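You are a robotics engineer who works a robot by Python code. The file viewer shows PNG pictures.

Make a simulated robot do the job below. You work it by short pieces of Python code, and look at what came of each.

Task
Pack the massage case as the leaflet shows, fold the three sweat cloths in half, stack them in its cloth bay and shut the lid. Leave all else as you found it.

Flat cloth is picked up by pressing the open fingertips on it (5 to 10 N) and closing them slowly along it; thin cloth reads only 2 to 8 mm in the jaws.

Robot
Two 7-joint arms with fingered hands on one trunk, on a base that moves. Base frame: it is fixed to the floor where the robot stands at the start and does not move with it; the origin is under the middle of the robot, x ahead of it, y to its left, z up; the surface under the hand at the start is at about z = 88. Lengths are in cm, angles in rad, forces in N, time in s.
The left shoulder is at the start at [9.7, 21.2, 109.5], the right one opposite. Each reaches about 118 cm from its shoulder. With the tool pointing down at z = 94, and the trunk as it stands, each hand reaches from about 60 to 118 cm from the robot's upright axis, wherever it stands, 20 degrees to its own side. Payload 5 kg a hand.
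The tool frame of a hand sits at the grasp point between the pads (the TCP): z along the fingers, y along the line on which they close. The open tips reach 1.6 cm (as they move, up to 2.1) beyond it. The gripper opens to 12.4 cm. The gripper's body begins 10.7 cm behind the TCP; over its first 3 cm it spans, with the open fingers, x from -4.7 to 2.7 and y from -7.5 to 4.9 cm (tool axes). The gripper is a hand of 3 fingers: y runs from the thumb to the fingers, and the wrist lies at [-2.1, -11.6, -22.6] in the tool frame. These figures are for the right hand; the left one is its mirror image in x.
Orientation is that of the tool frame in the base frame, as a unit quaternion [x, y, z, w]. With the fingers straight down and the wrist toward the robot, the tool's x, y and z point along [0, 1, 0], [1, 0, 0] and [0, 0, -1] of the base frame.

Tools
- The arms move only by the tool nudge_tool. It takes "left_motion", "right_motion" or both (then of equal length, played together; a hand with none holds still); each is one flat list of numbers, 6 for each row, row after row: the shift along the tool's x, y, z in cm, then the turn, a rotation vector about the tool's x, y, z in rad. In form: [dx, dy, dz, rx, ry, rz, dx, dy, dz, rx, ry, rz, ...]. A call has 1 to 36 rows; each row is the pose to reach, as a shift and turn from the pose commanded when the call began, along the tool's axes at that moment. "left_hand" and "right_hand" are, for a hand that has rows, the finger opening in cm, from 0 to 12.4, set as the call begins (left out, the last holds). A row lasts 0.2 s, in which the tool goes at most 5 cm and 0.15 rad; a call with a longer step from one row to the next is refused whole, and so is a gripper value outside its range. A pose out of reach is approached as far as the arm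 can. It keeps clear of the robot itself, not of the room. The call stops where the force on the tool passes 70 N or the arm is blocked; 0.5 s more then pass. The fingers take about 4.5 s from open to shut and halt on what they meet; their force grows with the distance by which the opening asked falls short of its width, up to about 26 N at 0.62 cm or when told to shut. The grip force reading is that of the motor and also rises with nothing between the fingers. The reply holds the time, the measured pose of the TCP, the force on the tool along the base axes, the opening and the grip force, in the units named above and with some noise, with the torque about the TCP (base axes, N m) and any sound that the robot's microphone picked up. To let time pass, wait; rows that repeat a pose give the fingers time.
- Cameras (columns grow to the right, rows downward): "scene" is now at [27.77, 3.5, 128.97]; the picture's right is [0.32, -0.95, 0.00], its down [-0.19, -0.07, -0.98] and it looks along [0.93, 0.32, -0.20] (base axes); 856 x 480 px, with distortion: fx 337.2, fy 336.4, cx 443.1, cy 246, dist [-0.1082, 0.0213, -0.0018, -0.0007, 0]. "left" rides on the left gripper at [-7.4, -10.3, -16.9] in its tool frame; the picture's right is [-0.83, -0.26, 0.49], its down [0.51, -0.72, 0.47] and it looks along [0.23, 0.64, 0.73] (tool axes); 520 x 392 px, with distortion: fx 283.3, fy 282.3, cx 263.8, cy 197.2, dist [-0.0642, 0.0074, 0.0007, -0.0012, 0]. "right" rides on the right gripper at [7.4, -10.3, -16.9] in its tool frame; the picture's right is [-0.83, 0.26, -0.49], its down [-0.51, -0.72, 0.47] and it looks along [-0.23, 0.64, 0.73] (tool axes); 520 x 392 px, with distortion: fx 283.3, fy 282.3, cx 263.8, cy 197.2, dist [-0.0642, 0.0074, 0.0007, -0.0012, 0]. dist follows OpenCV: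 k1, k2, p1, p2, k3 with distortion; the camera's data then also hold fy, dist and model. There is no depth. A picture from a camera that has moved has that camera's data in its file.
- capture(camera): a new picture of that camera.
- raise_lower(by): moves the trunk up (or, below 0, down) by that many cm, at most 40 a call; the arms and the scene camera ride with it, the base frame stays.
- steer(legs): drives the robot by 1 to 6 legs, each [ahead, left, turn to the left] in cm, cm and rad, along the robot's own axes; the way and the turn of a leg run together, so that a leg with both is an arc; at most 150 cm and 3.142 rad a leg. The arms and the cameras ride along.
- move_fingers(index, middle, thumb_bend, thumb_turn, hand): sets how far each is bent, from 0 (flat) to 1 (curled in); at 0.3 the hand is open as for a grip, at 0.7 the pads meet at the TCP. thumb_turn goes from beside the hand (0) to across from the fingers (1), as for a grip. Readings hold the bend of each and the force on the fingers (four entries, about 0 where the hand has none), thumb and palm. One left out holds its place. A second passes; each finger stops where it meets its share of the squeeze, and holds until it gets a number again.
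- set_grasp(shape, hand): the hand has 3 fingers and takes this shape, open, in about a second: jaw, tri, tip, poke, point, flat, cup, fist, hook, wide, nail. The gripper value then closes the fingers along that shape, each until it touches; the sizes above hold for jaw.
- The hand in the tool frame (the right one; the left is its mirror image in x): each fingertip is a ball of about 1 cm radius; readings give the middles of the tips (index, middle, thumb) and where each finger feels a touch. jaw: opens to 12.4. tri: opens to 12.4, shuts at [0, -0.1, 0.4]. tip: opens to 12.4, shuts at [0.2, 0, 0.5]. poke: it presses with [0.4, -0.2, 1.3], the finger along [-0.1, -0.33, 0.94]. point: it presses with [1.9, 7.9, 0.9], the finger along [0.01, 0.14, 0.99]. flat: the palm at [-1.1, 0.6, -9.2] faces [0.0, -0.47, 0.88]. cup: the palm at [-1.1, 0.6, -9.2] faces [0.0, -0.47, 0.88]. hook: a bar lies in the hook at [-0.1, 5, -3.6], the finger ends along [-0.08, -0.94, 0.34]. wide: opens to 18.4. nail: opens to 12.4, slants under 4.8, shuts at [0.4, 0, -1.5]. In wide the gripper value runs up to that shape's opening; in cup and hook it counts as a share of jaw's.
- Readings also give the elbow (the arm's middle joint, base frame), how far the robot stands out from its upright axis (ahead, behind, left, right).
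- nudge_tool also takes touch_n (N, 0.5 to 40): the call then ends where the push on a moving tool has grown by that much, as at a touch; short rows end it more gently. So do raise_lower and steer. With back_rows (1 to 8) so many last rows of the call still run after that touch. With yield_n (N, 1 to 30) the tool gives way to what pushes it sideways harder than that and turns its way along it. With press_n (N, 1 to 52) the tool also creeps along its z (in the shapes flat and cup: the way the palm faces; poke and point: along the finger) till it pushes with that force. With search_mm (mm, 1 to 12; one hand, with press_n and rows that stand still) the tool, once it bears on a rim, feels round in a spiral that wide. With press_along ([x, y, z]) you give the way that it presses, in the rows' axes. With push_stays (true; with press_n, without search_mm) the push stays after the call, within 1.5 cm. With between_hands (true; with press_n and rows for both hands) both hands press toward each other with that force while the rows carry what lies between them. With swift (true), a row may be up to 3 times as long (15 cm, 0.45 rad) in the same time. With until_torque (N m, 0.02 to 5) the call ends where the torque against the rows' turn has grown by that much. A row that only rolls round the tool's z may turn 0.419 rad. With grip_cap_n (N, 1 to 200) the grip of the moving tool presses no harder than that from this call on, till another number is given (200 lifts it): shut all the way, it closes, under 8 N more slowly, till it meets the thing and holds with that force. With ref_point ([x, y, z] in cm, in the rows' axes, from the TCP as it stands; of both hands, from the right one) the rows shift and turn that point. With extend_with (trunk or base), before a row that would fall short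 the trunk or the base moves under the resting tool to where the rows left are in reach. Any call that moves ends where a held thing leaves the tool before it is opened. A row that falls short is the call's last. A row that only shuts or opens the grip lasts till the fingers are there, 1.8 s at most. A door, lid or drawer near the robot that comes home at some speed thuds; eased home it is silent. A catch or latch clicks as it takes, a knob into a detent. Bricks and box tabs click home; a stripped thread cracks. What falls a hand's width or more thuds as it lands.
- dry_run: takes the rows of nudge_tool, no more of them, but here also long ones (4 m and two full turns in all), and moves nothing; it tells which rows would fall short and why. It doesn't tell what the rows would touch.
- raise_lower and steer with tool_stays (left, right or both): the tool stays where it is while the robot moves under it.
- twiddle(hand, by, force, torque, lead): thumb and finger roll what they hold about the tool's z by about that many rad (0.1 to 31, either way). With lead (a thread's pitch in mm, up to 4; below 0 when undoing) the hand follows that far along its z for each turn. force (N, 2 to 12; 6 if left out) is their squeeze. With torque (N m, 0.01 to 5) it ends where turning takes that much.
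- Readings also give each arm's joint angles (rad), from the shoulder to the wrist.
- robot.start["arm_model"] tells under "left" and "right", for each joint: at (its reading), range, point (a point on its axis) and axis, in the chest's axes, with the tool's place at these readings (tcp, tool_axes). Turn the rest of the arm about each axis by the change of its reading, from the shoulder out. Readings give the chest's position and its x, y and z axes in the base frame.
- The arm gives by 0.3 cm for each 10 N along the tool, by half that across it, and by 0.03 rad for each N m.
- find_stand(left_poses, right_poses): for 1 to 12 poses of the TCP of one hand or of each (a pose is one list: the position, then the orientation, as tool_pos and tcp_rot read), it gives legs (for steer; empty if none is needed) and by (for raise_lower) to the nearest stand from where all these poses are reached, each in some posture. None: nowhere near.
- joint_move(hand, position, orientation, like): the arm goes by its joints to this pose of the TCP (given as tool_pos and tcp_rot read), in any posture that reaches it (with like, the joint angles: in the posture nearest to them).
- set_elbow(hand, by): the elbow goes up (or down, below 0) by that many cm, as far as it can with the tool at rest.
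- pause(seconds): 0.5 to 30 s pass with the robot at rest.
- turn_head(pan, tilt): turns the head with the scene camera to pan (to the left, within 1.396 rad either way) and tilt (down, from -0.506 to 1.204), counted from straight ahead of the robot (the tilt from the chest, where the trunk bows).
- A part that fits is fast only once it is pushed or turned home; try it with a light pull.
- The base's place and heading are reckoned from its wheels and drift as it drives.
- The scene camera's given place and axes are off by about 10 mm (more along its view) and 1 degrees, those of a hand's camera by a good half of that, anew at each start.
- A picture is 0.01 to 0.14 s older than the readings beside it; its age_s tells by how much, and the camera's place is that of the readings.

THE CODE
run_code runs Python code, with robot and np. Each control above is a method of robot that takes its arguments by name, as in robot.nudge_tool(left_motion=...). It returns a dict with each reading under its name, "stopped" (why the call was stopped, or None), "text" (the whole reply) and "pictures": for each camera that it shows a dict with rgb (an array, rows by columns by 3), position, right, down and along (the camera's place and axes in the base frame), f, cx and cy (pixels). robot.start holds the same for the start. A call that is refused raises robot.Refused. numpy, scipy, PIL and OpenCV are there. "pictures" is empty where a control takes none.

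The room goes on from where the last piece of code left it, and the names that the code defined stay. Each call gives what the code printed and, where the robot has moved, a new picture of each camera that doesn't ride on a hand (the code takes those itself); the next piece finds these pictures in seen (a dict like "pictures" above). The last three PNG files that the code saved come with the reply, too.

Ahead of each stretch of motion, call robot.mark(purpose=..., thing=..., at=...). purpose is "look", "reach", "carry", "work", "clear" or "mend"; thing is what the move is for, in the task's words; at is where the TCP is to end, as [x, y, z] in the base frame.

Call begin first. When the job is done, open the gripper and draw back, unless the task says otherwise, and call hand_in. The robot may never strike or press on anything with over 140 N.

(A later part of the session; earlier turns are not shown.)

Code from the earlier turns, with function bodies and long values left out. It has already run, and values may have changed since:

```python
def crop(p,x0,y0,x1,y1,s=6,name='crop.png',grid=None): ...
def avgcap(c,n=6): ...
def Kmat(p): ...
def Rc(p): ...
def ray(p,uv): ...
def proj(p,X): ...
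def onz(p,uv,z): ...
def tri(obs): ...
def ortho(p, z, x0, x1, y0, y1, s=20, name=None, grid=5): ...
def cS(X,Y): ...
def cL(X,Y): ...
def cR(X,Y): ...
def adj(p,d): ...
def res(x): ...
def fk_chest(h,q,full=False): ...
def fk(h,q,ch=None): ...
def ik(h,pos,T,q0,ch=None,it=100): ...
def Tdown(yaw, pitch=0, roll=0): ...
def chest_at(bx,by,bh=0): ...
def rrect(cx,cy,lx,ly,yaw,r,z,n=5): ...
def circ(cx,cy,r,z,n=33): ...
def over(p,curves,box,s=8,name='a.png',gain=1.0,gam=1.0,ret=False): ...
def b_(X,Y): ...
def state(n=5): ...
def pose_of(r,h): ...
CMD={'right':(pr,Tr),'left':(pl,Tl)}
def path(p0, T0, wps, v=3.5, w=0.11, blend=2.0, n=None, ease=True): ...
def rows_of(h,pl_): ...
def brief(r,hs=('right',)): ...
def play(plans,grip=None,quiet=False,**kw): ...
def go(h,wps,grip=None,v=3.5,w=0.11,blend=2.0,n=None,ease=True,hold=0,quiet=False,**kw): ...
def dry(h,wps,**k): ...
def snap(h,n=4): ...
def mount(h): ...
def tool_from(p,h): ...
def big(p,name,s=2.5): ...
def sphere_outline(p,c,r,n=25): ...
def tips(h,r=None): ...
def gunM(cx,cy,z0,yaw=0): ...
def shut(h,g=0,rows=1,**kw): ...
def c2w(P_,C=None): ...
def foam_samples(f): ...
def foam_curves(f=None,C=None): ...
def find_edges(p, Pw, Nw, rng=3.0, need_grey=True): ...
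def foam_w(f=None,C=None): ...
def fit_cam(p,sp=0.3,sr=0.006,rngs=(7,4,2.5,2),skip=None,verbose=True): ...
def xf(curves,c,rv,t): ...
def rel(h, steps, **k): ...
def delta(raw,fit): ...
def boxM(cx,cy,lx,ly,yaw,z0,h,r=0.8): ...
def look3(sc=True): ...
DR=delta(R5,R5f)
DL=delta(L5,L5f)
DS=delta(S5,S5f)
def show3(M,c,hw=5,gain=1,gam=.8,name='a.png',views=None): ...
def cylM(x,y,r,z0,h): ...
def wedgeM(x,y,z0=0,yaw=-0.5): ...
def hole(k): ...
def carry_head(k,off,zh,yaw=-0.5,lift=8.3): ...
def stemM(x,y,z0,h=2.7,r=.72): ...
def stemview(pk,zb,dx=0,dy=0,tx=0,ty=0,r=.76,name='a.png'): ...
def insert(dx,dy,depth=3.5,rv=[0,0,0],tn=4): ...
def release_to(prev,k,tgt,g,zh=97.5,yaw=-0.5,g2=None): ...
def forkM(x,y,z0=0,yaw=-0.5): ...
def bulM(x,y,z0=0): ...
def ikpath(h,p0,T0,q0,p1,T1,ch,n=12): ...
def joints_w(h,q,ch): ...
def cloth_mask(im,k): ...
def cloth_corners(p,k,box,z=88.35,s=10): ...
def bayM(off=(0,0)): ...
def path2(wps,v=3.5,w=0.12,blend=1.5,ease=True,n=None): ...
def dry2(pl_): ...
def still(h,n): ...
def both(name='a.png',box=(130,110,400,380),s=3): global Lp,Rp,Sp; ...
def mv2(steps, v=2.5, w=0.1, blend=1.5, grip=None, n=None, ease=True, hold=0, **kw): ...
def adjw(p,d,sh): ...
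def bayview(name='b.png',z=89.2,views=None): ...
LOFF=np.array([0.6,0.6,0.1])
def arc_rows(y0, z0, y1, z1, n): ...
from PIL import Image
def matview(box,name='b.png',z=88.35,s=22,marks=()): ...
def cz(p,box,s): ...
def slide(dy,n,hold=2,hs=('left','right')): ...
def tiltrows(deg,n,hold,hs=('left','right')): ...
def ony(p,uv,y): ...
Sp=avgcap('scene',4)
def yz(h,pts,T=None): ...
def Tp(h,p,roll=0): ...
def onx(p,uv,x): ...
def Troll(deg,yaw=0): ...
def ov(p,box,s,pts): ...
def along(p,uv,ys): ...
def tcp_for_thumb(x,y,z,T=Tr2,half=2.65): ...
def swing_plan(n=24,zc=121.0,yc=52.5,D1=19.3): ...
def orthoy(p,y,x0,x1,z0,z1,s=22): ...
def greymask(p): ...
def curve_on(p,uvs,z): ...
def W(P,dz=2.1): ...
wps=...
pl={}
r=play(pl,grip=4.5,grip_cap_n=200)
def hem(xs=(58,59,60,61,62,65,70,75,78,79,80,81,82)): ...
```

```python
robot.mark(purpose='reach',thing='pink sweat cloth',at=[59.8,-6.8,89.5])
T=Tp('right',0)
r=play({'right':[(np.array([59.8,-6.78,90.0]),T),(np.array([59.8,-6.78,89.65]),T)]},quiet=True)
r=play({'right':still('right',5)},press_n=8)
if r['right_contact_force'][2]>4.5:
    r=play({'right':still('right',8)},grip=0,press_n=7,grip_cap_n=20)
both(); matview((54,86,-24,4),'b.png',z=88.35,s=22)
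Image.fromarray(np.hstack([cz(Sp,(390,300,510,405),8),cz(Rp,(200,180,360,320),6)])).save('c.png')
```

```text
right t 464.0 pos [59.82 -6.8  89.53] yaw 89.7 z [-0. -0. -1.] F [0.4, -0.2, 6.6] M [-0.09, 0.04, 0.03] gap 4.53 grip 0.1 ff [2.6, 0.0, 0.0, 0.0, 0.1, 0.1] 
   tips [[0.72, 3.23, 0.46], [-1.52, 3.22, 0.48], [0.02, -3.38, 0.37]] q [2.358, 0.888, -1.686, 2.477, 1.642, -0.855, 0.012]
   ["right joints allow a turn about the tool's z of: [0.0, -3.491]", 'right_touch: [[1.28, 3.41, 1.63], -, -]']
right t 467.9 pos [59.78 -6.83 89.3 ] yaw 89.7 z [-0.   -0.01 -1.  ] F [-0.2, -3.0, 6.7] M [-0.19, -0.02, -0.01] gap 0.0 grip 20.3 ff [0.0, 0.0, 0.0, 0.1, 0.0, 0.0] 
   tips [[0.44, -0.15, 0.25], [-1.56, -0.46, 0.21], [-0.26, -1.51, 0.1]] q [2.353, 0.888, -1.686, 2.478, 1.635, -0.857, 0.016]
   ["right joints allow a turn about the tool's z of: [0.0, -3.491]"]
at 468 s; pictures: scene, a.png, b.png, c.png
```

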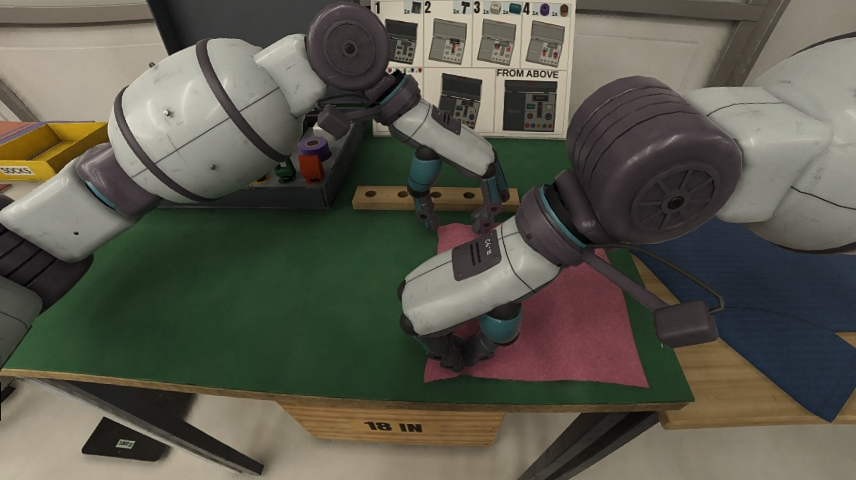

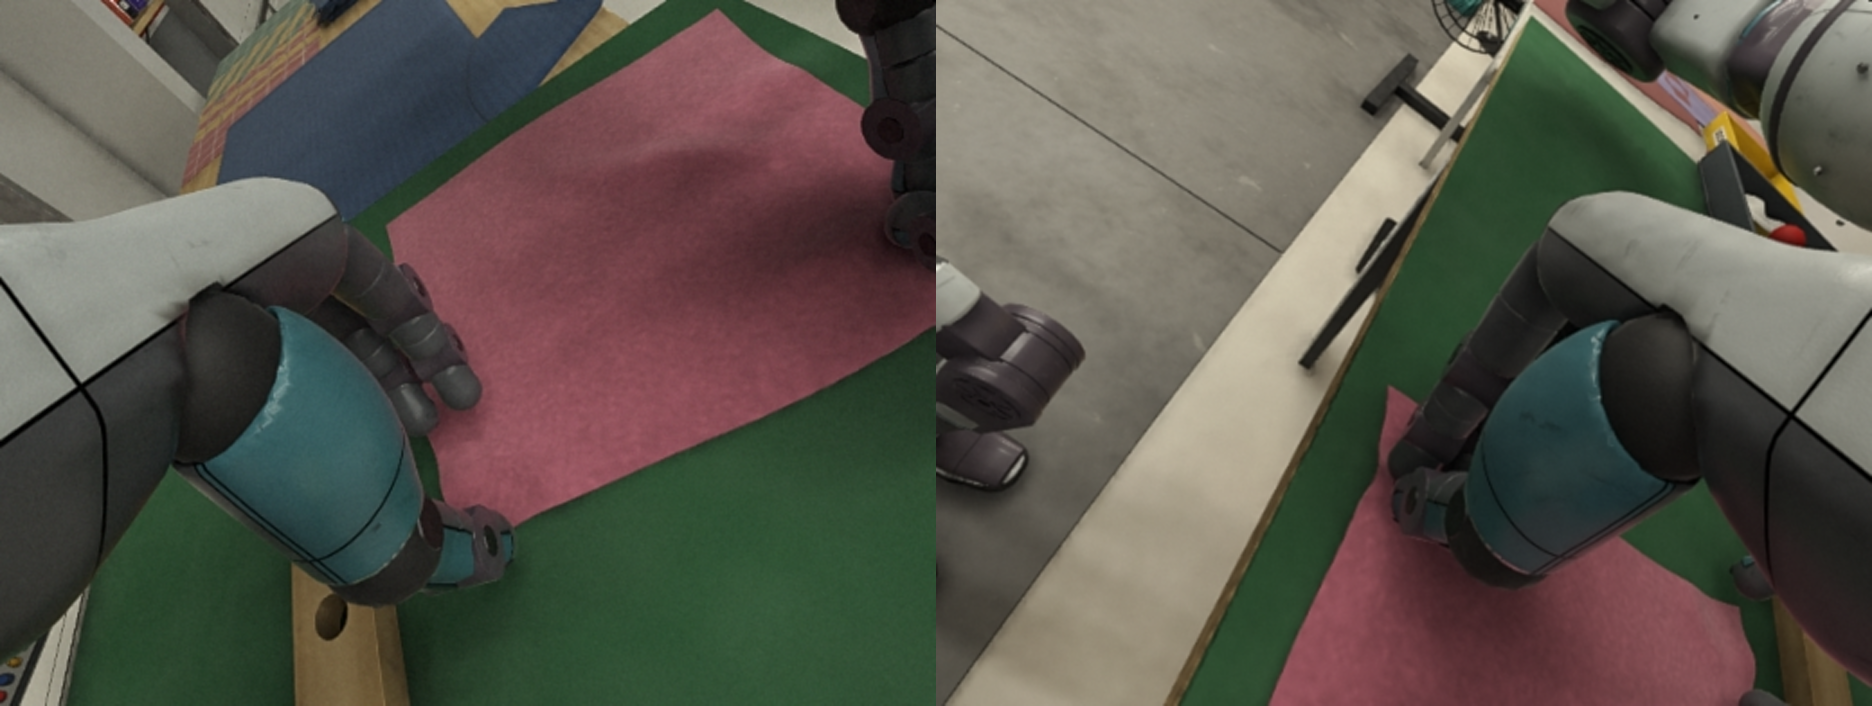

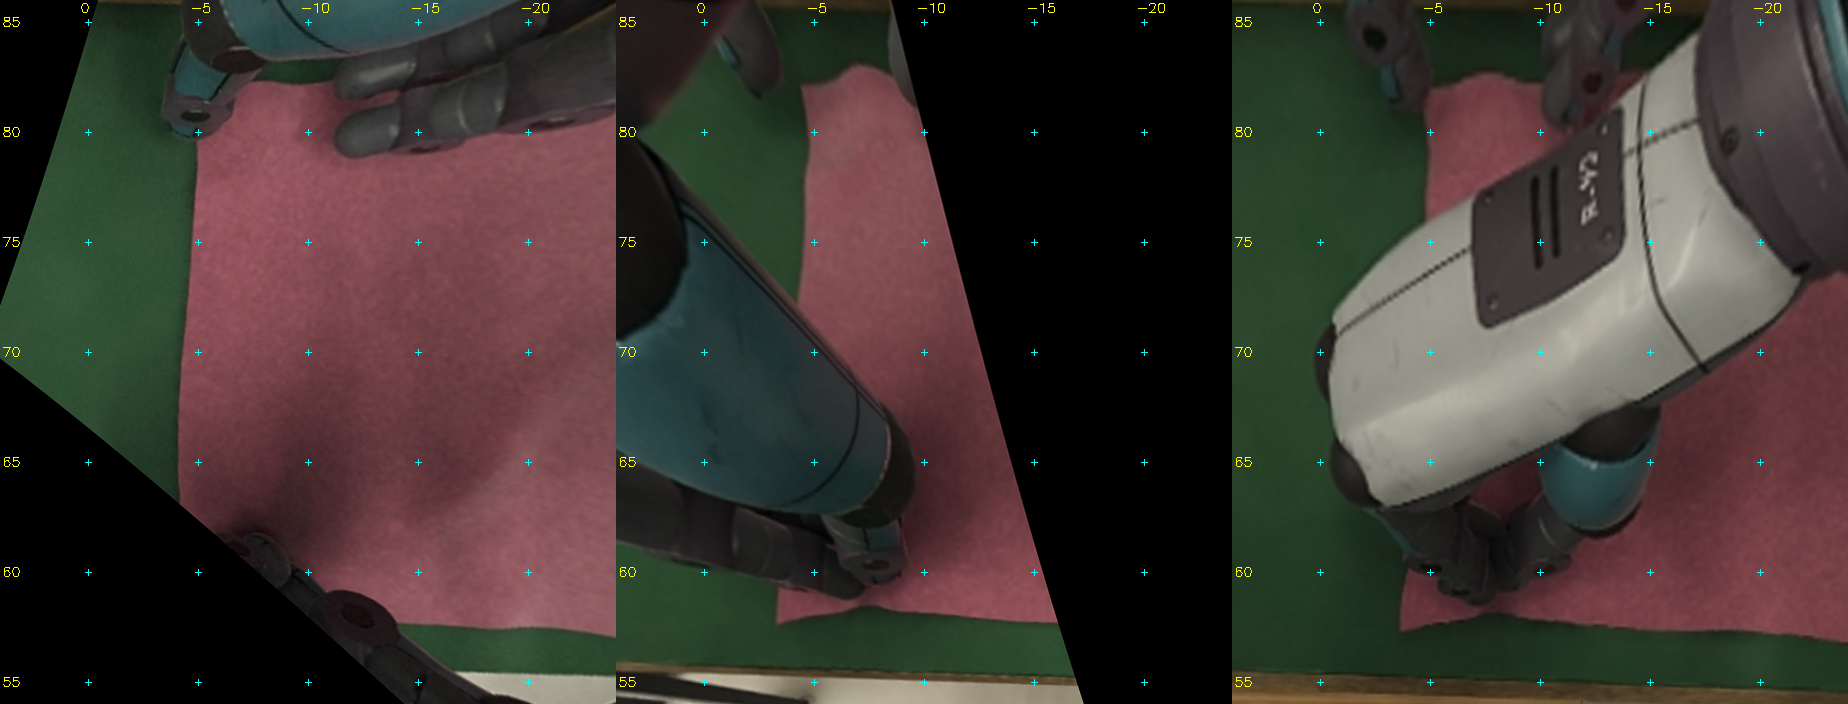

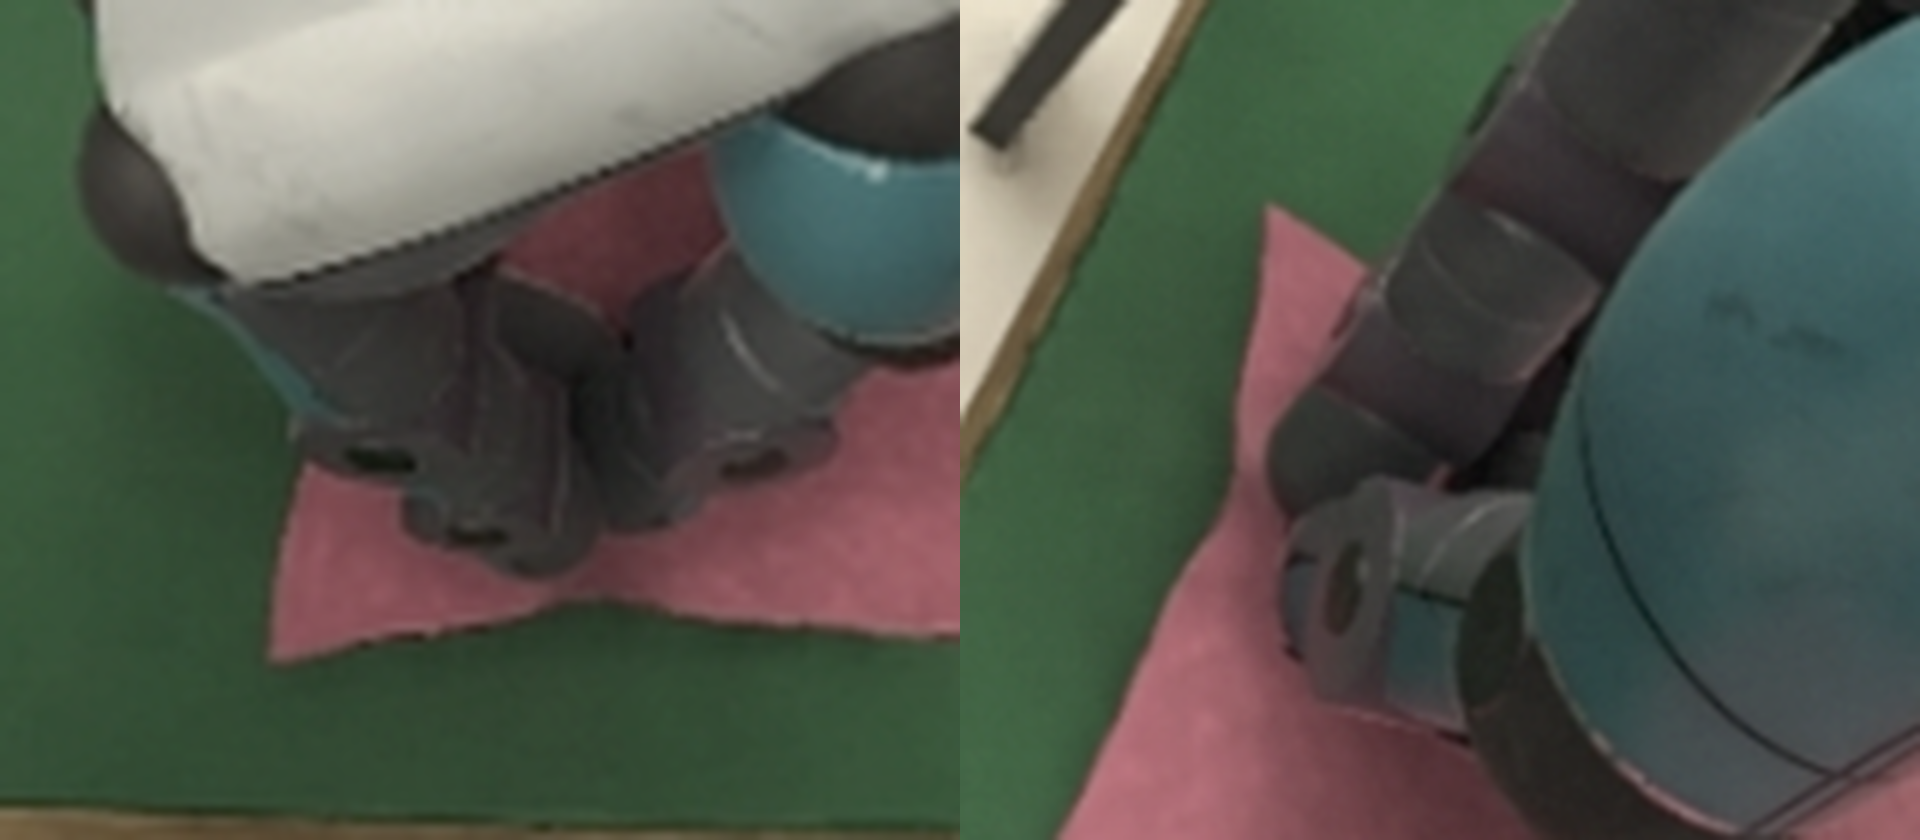

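```python
p0,T0=CMD['right']
r=play({'right':[(p0+[0,0,d],T0) for d in (0.6,1.3,2.0,2.0)]})
both(); matview((54,86,-24,4),'b.png',z=88.35,s=22)
Image.fromarray(np.hstack([cz(Sp,(390,300,510,405),8),cz(Rp,(200,180,360,320),6)])).save('c.png')
```

```text
right t 468.8 pos [59.76 -6.8  90.75] yaw 89.8 z [-0.  0. -1.] F [0.2, -0.1, -0.3] M [0.04, 0.04, 0.02] gap 0.0 grip 20.0 ff [0.0, 0.1, 0.0, 0.1, 0.1, 0.0] 
   tips [[0.44, -0.15, 0.25], [-1.5, -0.39, 0.21], [-0.26, -1.51, 0.1]] q [2.367, 0.892, -1.66, 2.477, 1.676, -0.869, 0.009]
  STOPPED: stopped in row 3 (right hand): the held thing left the tool; the commanded pose is now the measured one
   ["right joints allow a turn about the tool's z of: [0.0, -3.491]", 'stopped in row 3 (right hand): the held thing left the tool; the commanded pose is now the measured one']
at 469 s; pictures: scene, a.png, b.png, c.png
```

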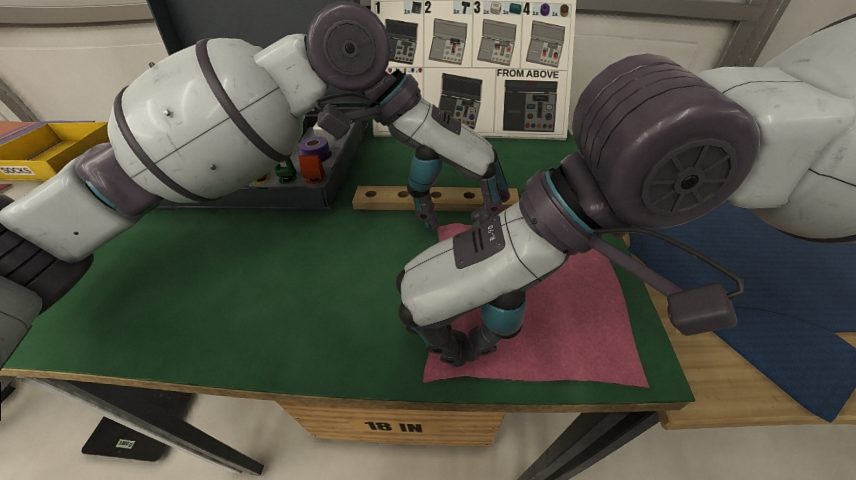

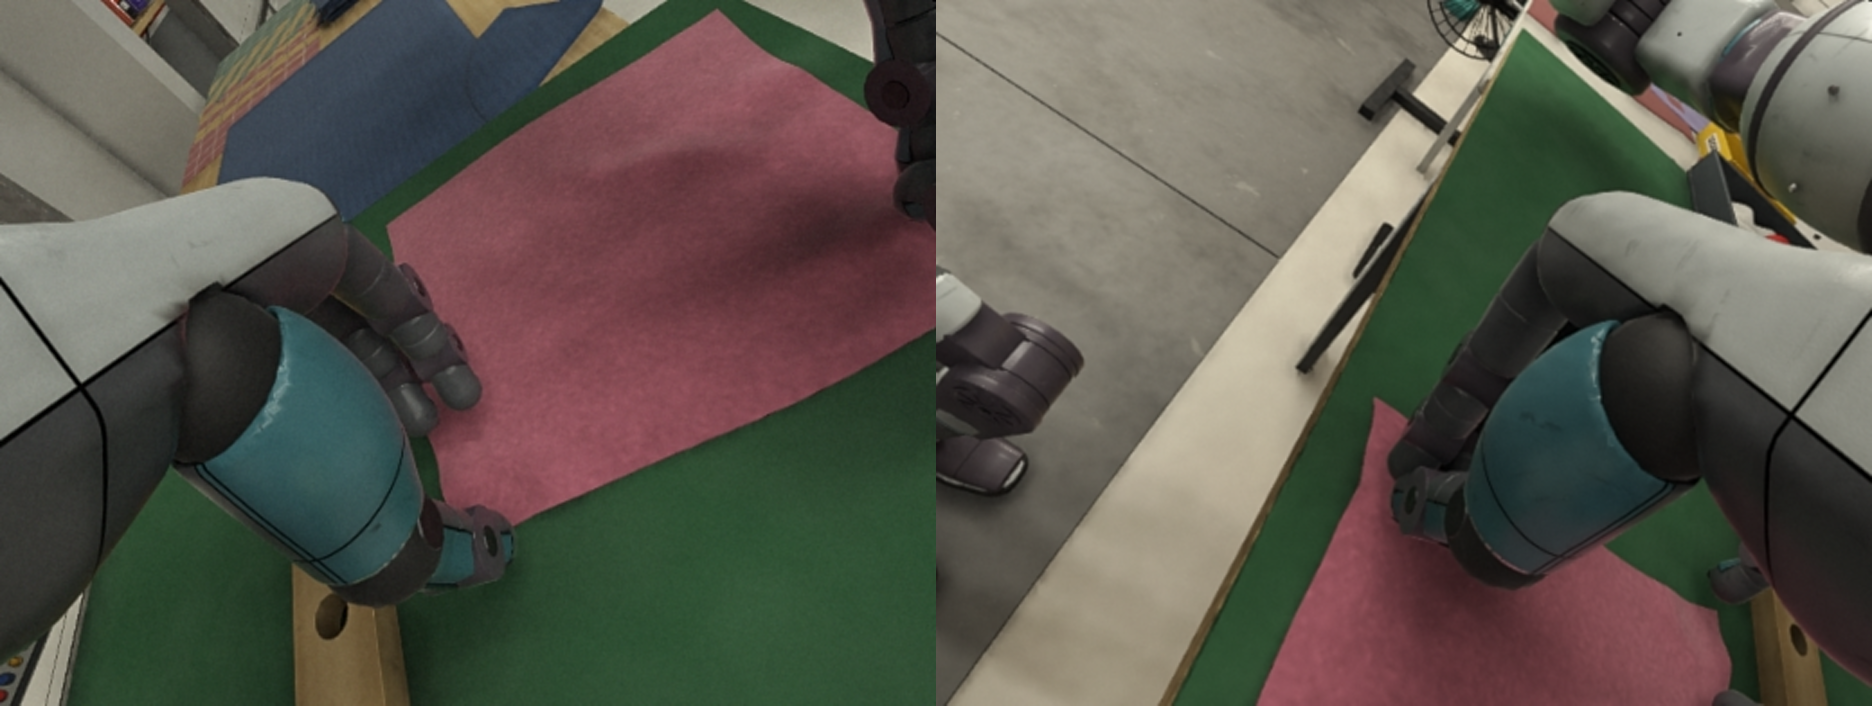

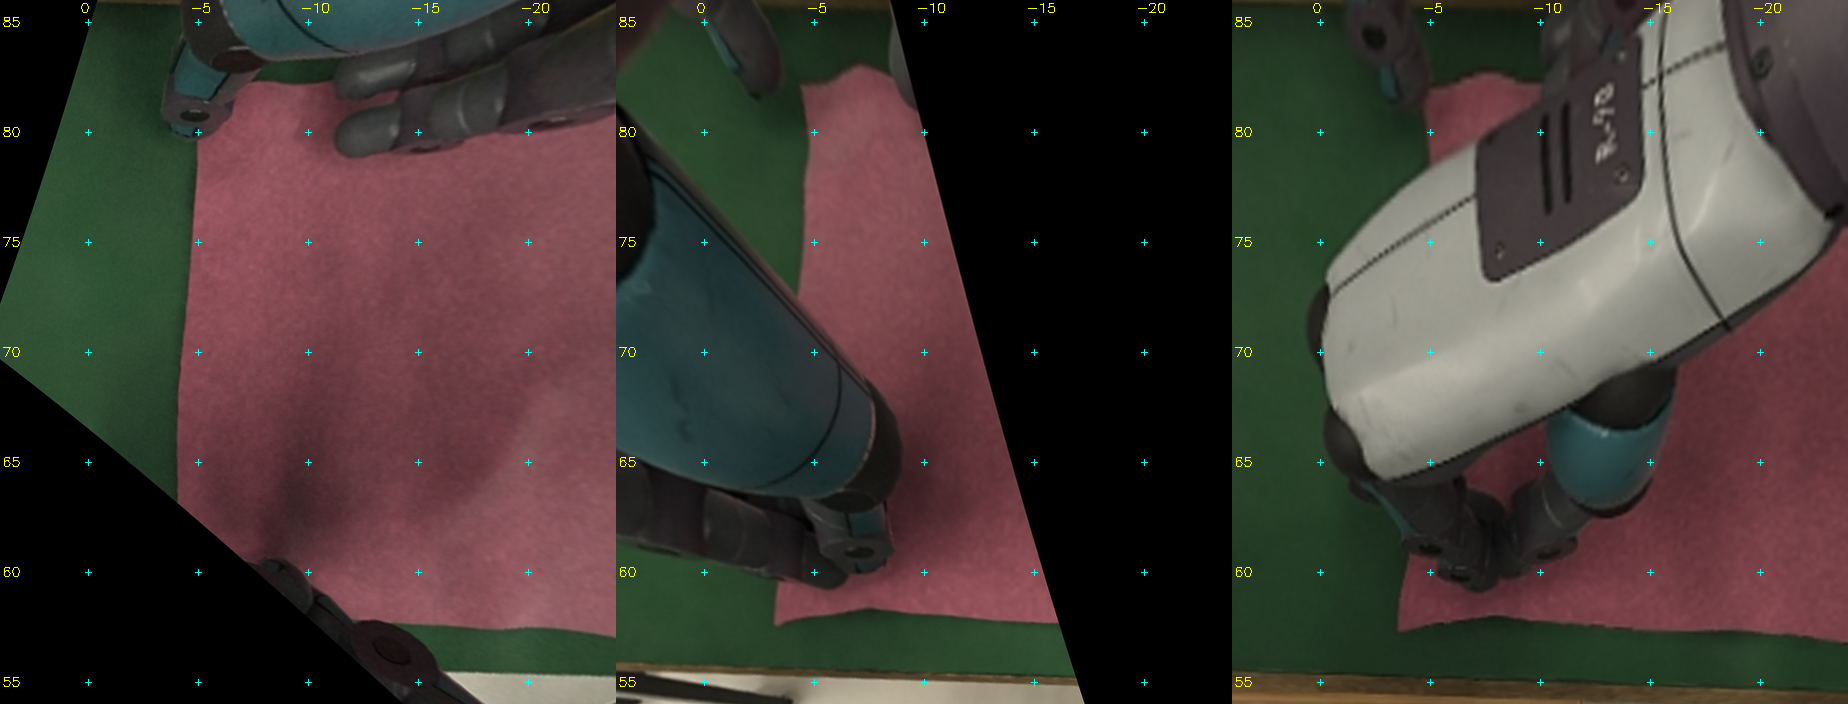

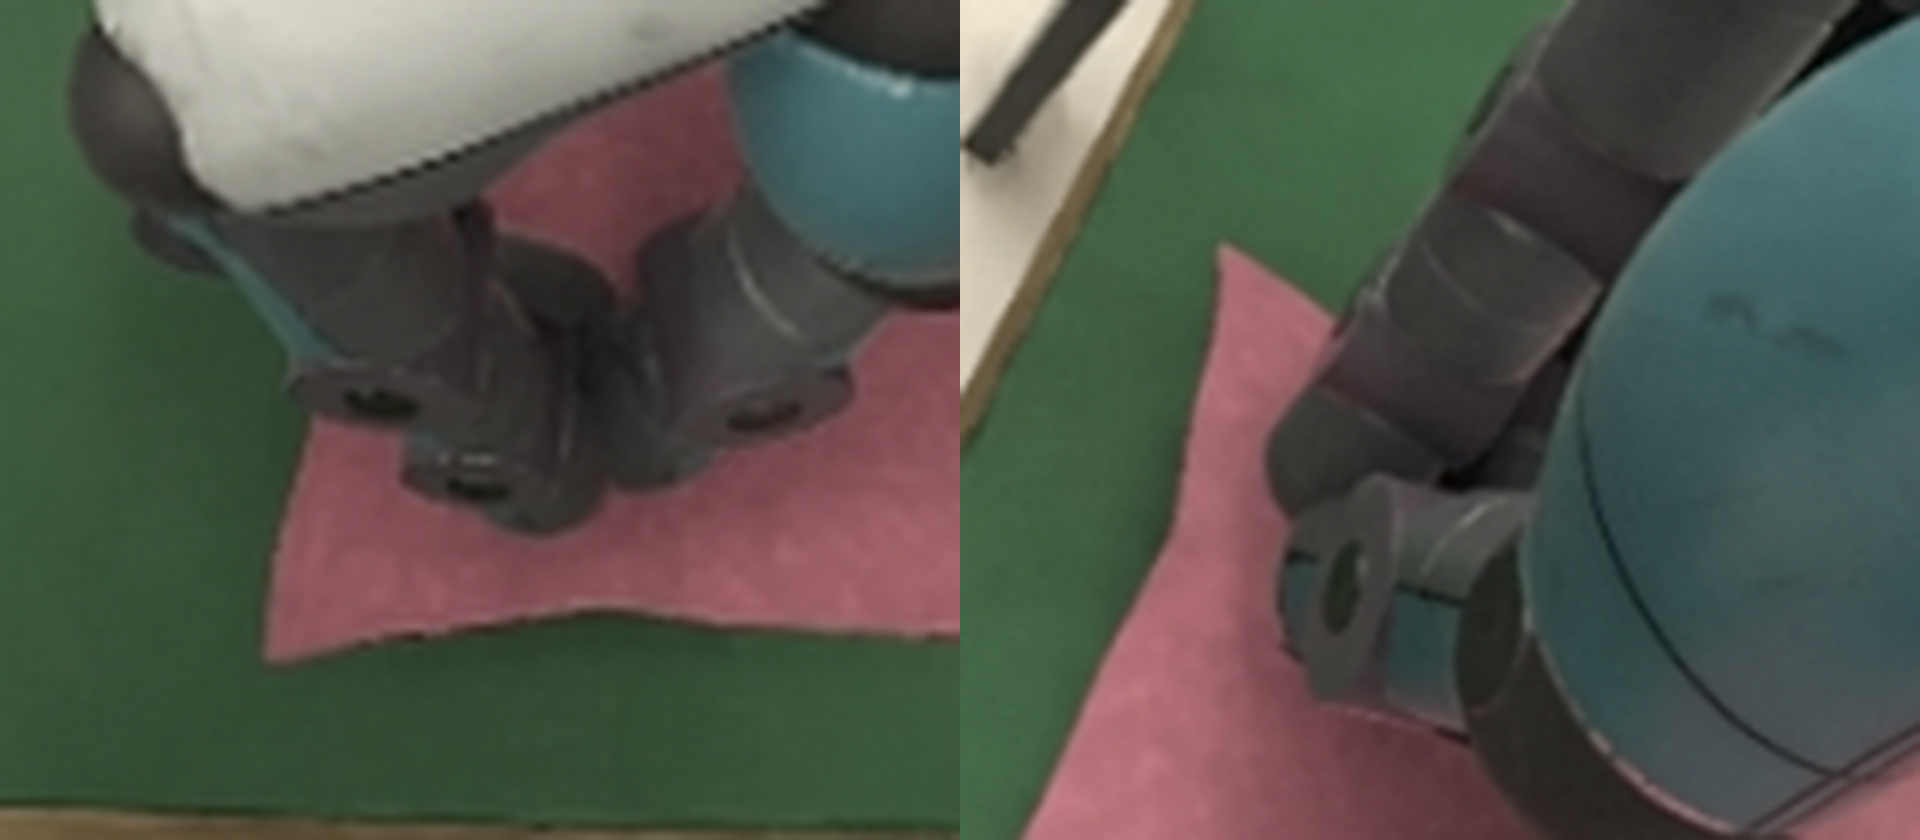

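```python
def hems(xs=(58.5,60,61.5,65,70,75,78,79.5,81)):
  for nm,p in (('L raw',adj(Lp,DL)),('L',adjw(Lp,DL,LOFF)),('R',adj(Rp,DR)),('S',adj(Sp,DS))):
    im=ortho(p,88.35,54,86,-34,4,10,None,0); m=cloth_mask(im,'pink')
    out=[]
    for x in xs:
        idx=np.nonzero(m[int((86-x)*10)])[0]
        out.append((float(round(4-idx[0]/10,1)),float(round(4-(idx[-1]+1)/10,1))) if len(idx) else None)
    print(nm,out)
hems()
matview((54,86,-31,0),'b.png',z=88.35,s=21)
```

```text
L raw [(-11.4, -26.9), (-9.6, -27.0), (-6.1, -27.1), (-3.6, -27.6), (-3.7, -28.5), (-4.2, -28.5), (-4.4, -28.4), (-4.5, -28.4), (-5.5, -28.5)]
L [(-11.4, -27.4), (-9.8, -27.5), (-6.0, -27.6), (-4.1, -28.2), (-4.3, -28.9), (-4.7, -28.9), (-5.0, -28.9), (-5.0, -28.9), (-6.6, -28.9)]
R [(-3.3, -15.9), (-7.9, -15.5), (-10.0, -15.0), (-11.2, -14.0), (-6.3, -12.6), (-4.6, -11.3), (-4.7, -10.5), (-4.9, -10.1), (-4.7, -9.6)]
S [(-3.7, -27.8), (-4.0, -28.0), (-11.8, -28.1), (-15.8, -28.6), (-17.8, -29.3), (-23.5, -29.3), None, (-5.0, -6.9), (-5.0, -9.2)]
at 469 s; pictures: b.png
```

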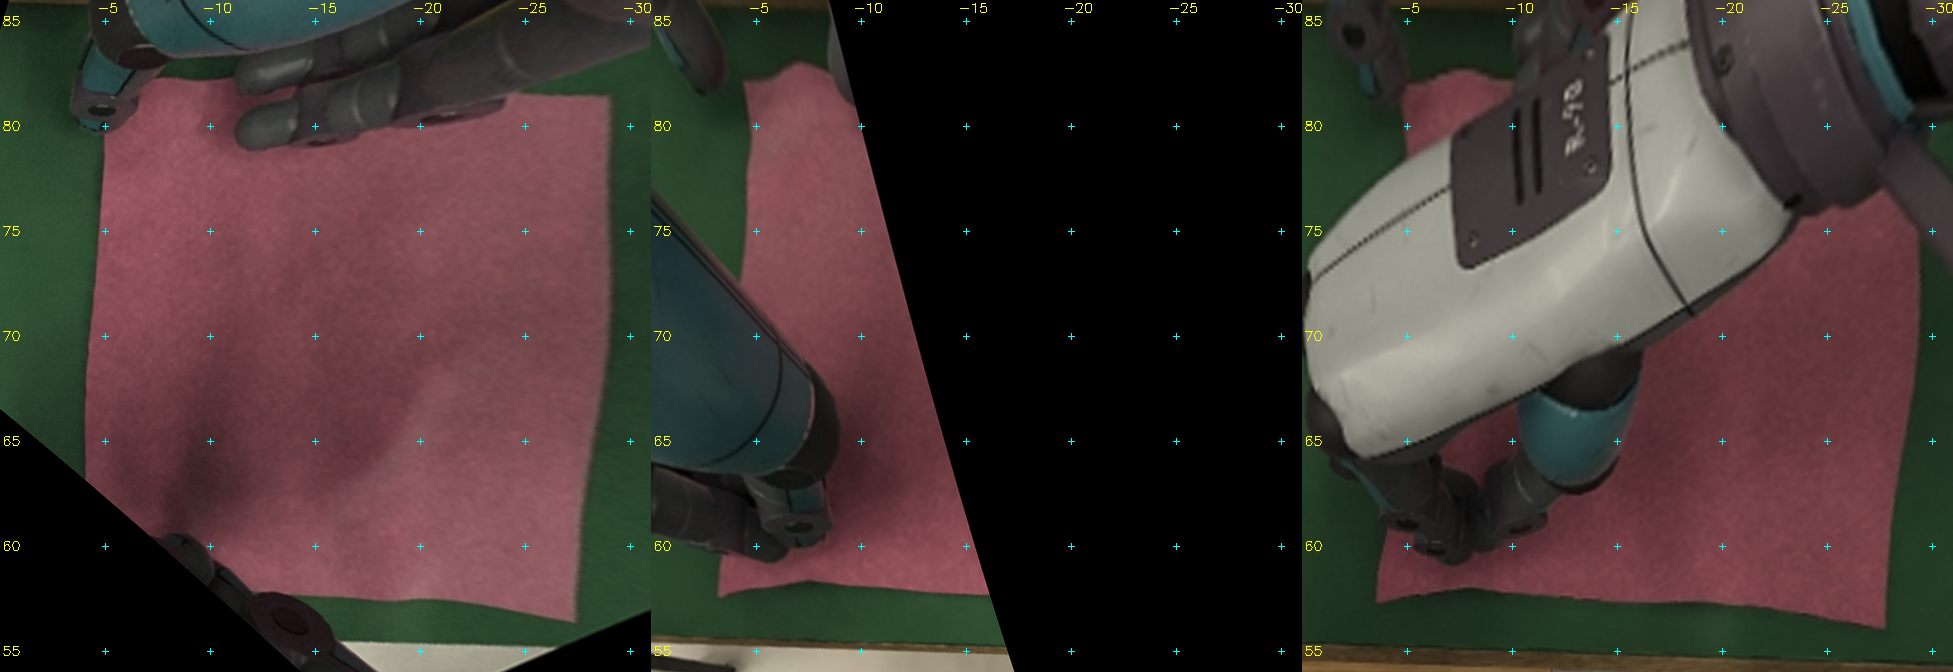

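```python
robot.mark(purpose='reach',thing='pink sweat cloth',at=[60.0,-13.95,89.5])
TR_=Tp('right',0,0.5); TL_=Tp('left',0)
wps={'right':[((59.9,-8.5,91.8),TR_),((60.0,-13.9,91.5),TR_),((60.0,-13.95,89.7),TR_)],
     'left':[((80.4,-9.0,91.9),TL_),((80.2,-14.8,91.8),TL_),((80.2,-15.0,91.3),TL_)]}
pl=path2(wps,v=1.2,w=0.1,blend=0.5,n=11); r=play(pl,grip=4.7,grip_cap_n=200); print(r['right_elbow'],r['left_elbow'])
r=play({'right':still('right',5)},press_n=9); print(tips('right').round(2))
if r['right_contact_force'][2]>4.5:
    r=play({'right':still('right',6)},grip=0,press_n=8,grip_cap_n=20); print(tips('right').round(2))
both(); matview((54,86,-31,0),'b.png',z=88.35,s=21)
Image.fromarray(np.hstack([cz(Sp,(460,300,580,405),8),cz(Rp,(200,180,360,320),6)])).save('c.png')
```

```text
right t 471.5 pos [ 59.98 -13.96  89.67] yaw 89.7 z [-0.    0.01 -1.  ] F [0.0, 0.6, 0.0] M [-0.09, -0.01, 0.01] gap 4.71 grip 0.1 ff [0.1, 0.0, 0.1, 0.0, 0.0, 0.1] 
   tips [[0.92, 3.29, 0.51], [-1.63, 3.3, 0.53], [0.02, -3.38, 0.33]] q [2.33, 1.101, -1.656, 2.499, 1.777, -0.902, -0.225]
left t 471.5 pos [ 80.26 -15.01  91.25] yaw -90.2 z [ 0. -0. -1.] F [-0.5, 0.2, 0.0] M [-0.02, -0.06, 0.05] gap 4.78 grip 0.1 ff [0.1, 0.0, 0.1, 0.0, 0.0, 0.0] 
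   tips [[-0.79, 3.35, 0.46], [1.6, 3.27, 0.49], [0.02, -3.34, 0.35]] q [1.906, 0.525, -1.14, 1.909, 1.585, -1.292, -0.258]
   ["left joints allow a turn about the tool's z of: [2.793, -3.491]", "right joints allow a turn about the tool's z of: [0.0, -1.92]"]
[50.6, -68.49, 113.11] [68.2, 35.91, 99.3]
right t 472.9 pos [ 59.98 -13.98  89.52] yaw 89.7 z [ 0.  0. -1.] F [-0.2, 0.1, 10.5] M [-0.43, 0.03, 0.01] gap 4.6 grip 0.1 ff [0.1, 0.0, 0.1, 0.0, 1.3, 0.0] 
   tips [[0.92, 3.29, 0.51], [-1.63, 3.3, 0.53], [0.07, -3.41, 0.43]] q [2.327, 1.098, -1.658, 2.499, 1.768, -0.906, -0.218]
   ["right joints allow a turn about the tool's z of: [0.0, -1.745]", 'right_touch: [-, -, [0.54, -3.91, 1.74]]']
[[ 59.08 -10.68  89.02]
 [ 61.63 -10.69  89.  ]
 [ 59.89 -17.39  89.08]]
right t 476.6 pos [ 59.95 -13.93  89.33] yaw 89.5 z [ 0.    0.01 -1.  ] F [-1.2, 1.8, 8.8] M [-0.03, 0.03, -0.03] gap 0.71 grip 20.3 ff [0.0, 0.1, 0.0, 0.0, 0.0, 0.1] 
   tips [[0.87, 1.31, 0.28], [-1.63, -0.02, 0.32], [0.31, -0.98, 0.15]] q [2.32, 1.101, -1.656, 2.501, 1.765, -0.899, -0.223]
   ["right joints allow a turn about the tool's z of: [0.0, -1.745]"]
[[ 59.09 -12.61  89.06]
 [ 61.58 -13.96  89.01]
 [ 59.63 -14.91  89.17]]
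at 477 s; pictures: scene, a.png, b.png, c.png
```

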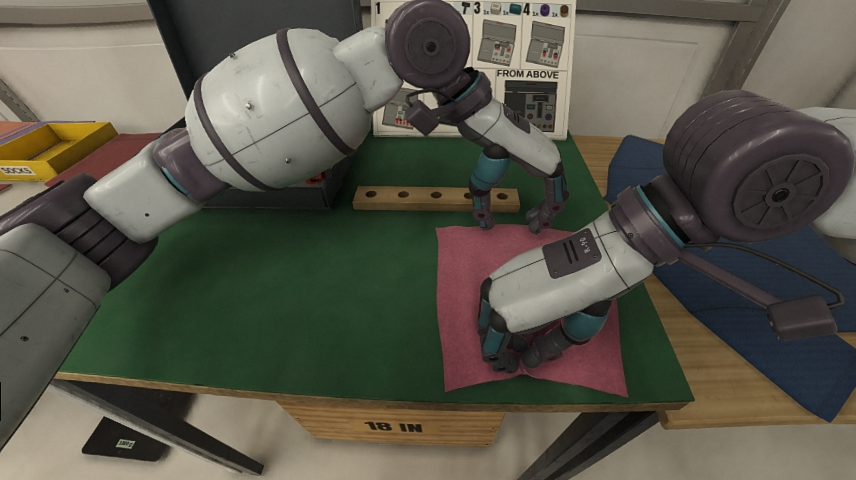

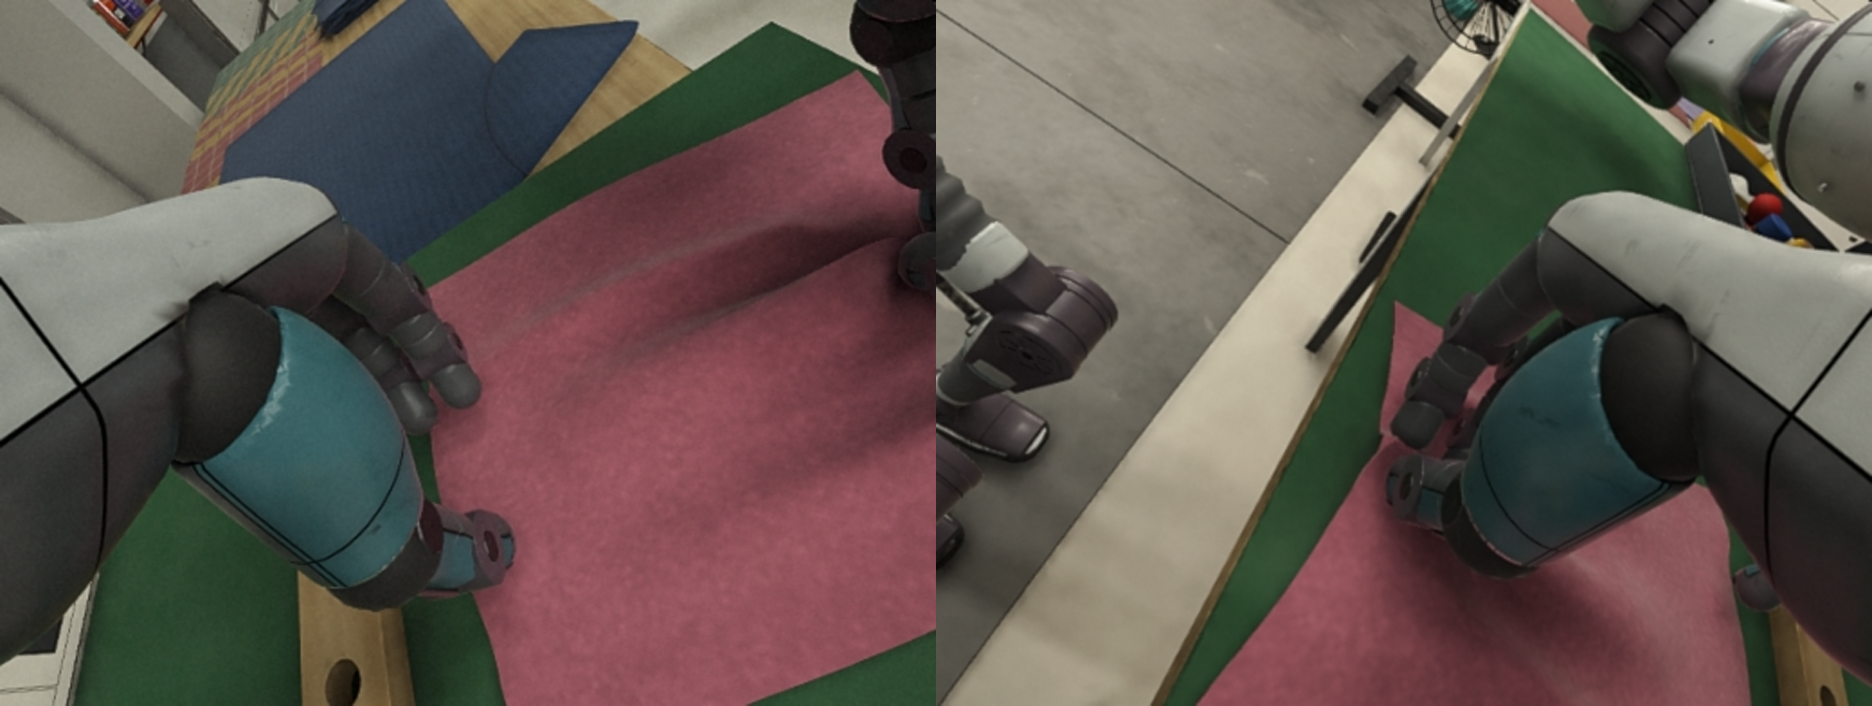

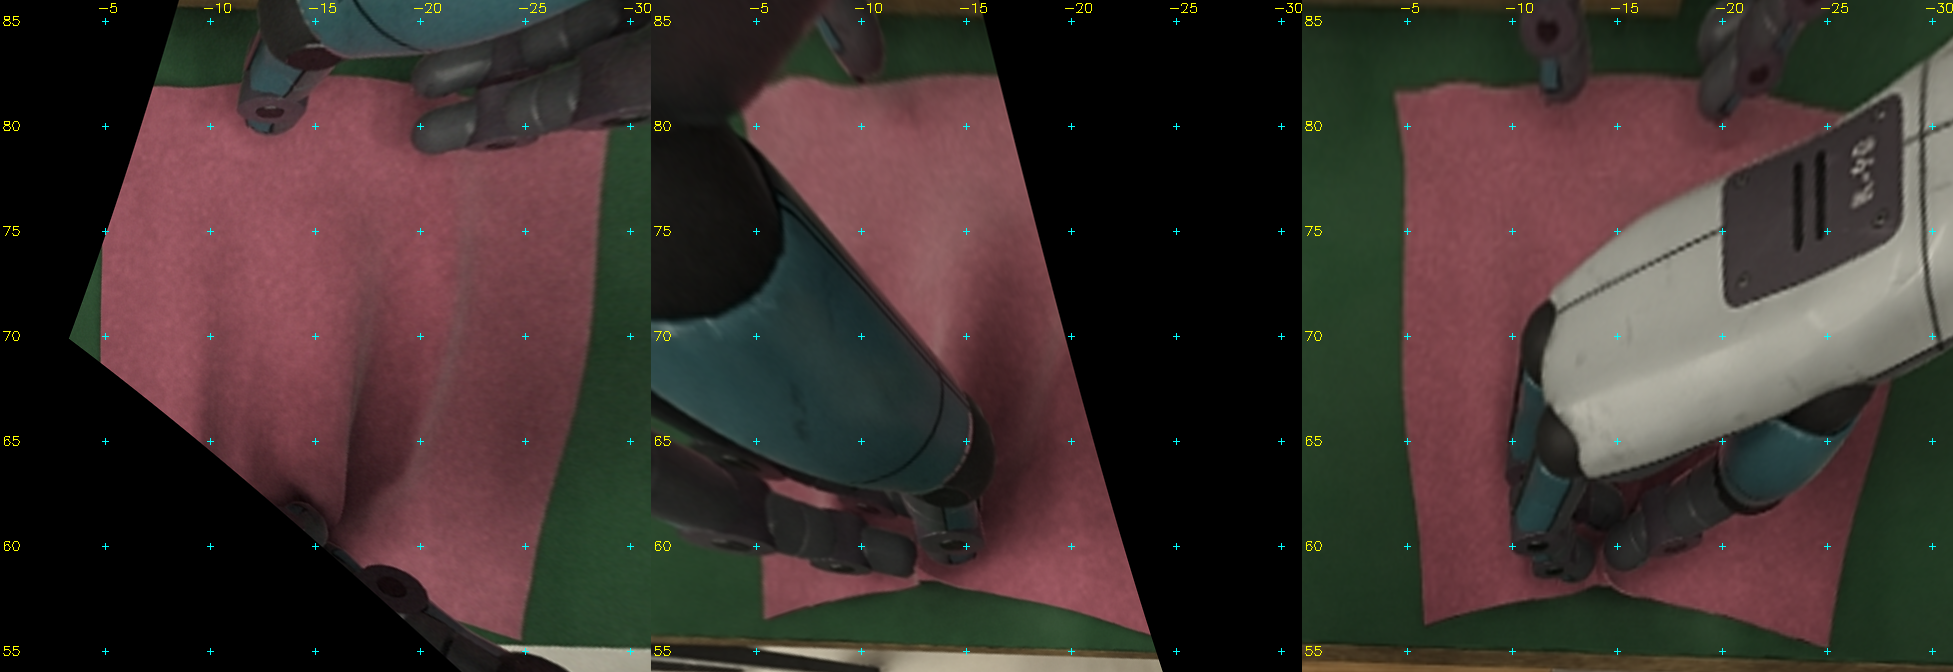

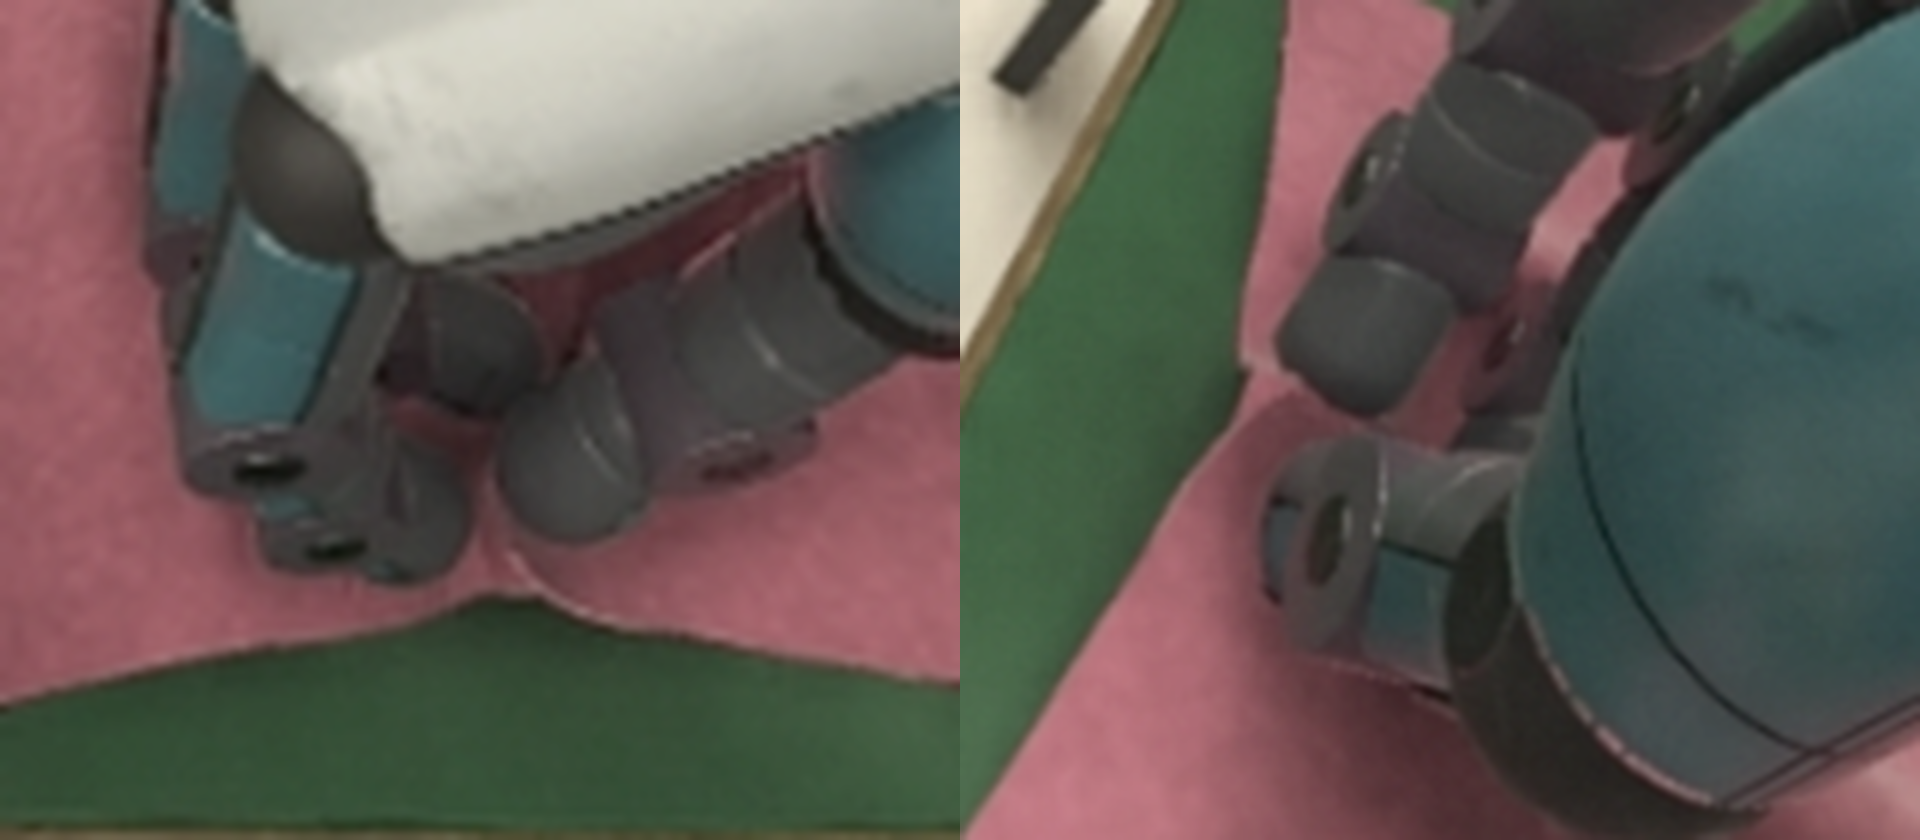

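```python
robot.mark(purpose='work',thing='pink sweat cloth',at=[59.8,-14.0,94.3])
p0,T0=CMD['right']
r=go('right',[((59.8,-14.0,94.3),Tp('right',0))],v=1.0,w=0.05)
both(); matview((54,86,-31,0),'b.png',z=88.35,s=21)
Image.fromarray(np.hstack([cz(Sp,(440,250,640,425),5)[:840],cz(Rp,(200,180,360,320),6)])).save('c.png')
```

```text
right t 478.4 pos [ 59.87 -14.02  94.03] yaw 90.1 z [ 0.  0. -1.] F [0.1, 0.2, -0.1] M [-0.02, 0.02, 0.01] gap 0.67 grip 20.2 ff [0.1, 0.0, 0.0, 0.1, 0.0, 0.0] 
   tips [[0.77, 1.13, 0.25], [-1.63, -0.02, 0.32], [0.31, -0.98, 0.15]] q [2.374, 1.096, -1.573, 2.489, 1.883, -0.967, -0.223]
   ["right joints allow a turn about the tool's z of: [0.0, -3.316]"]
at 479 s; pictures: scene, a.png, b.png, c.png
```

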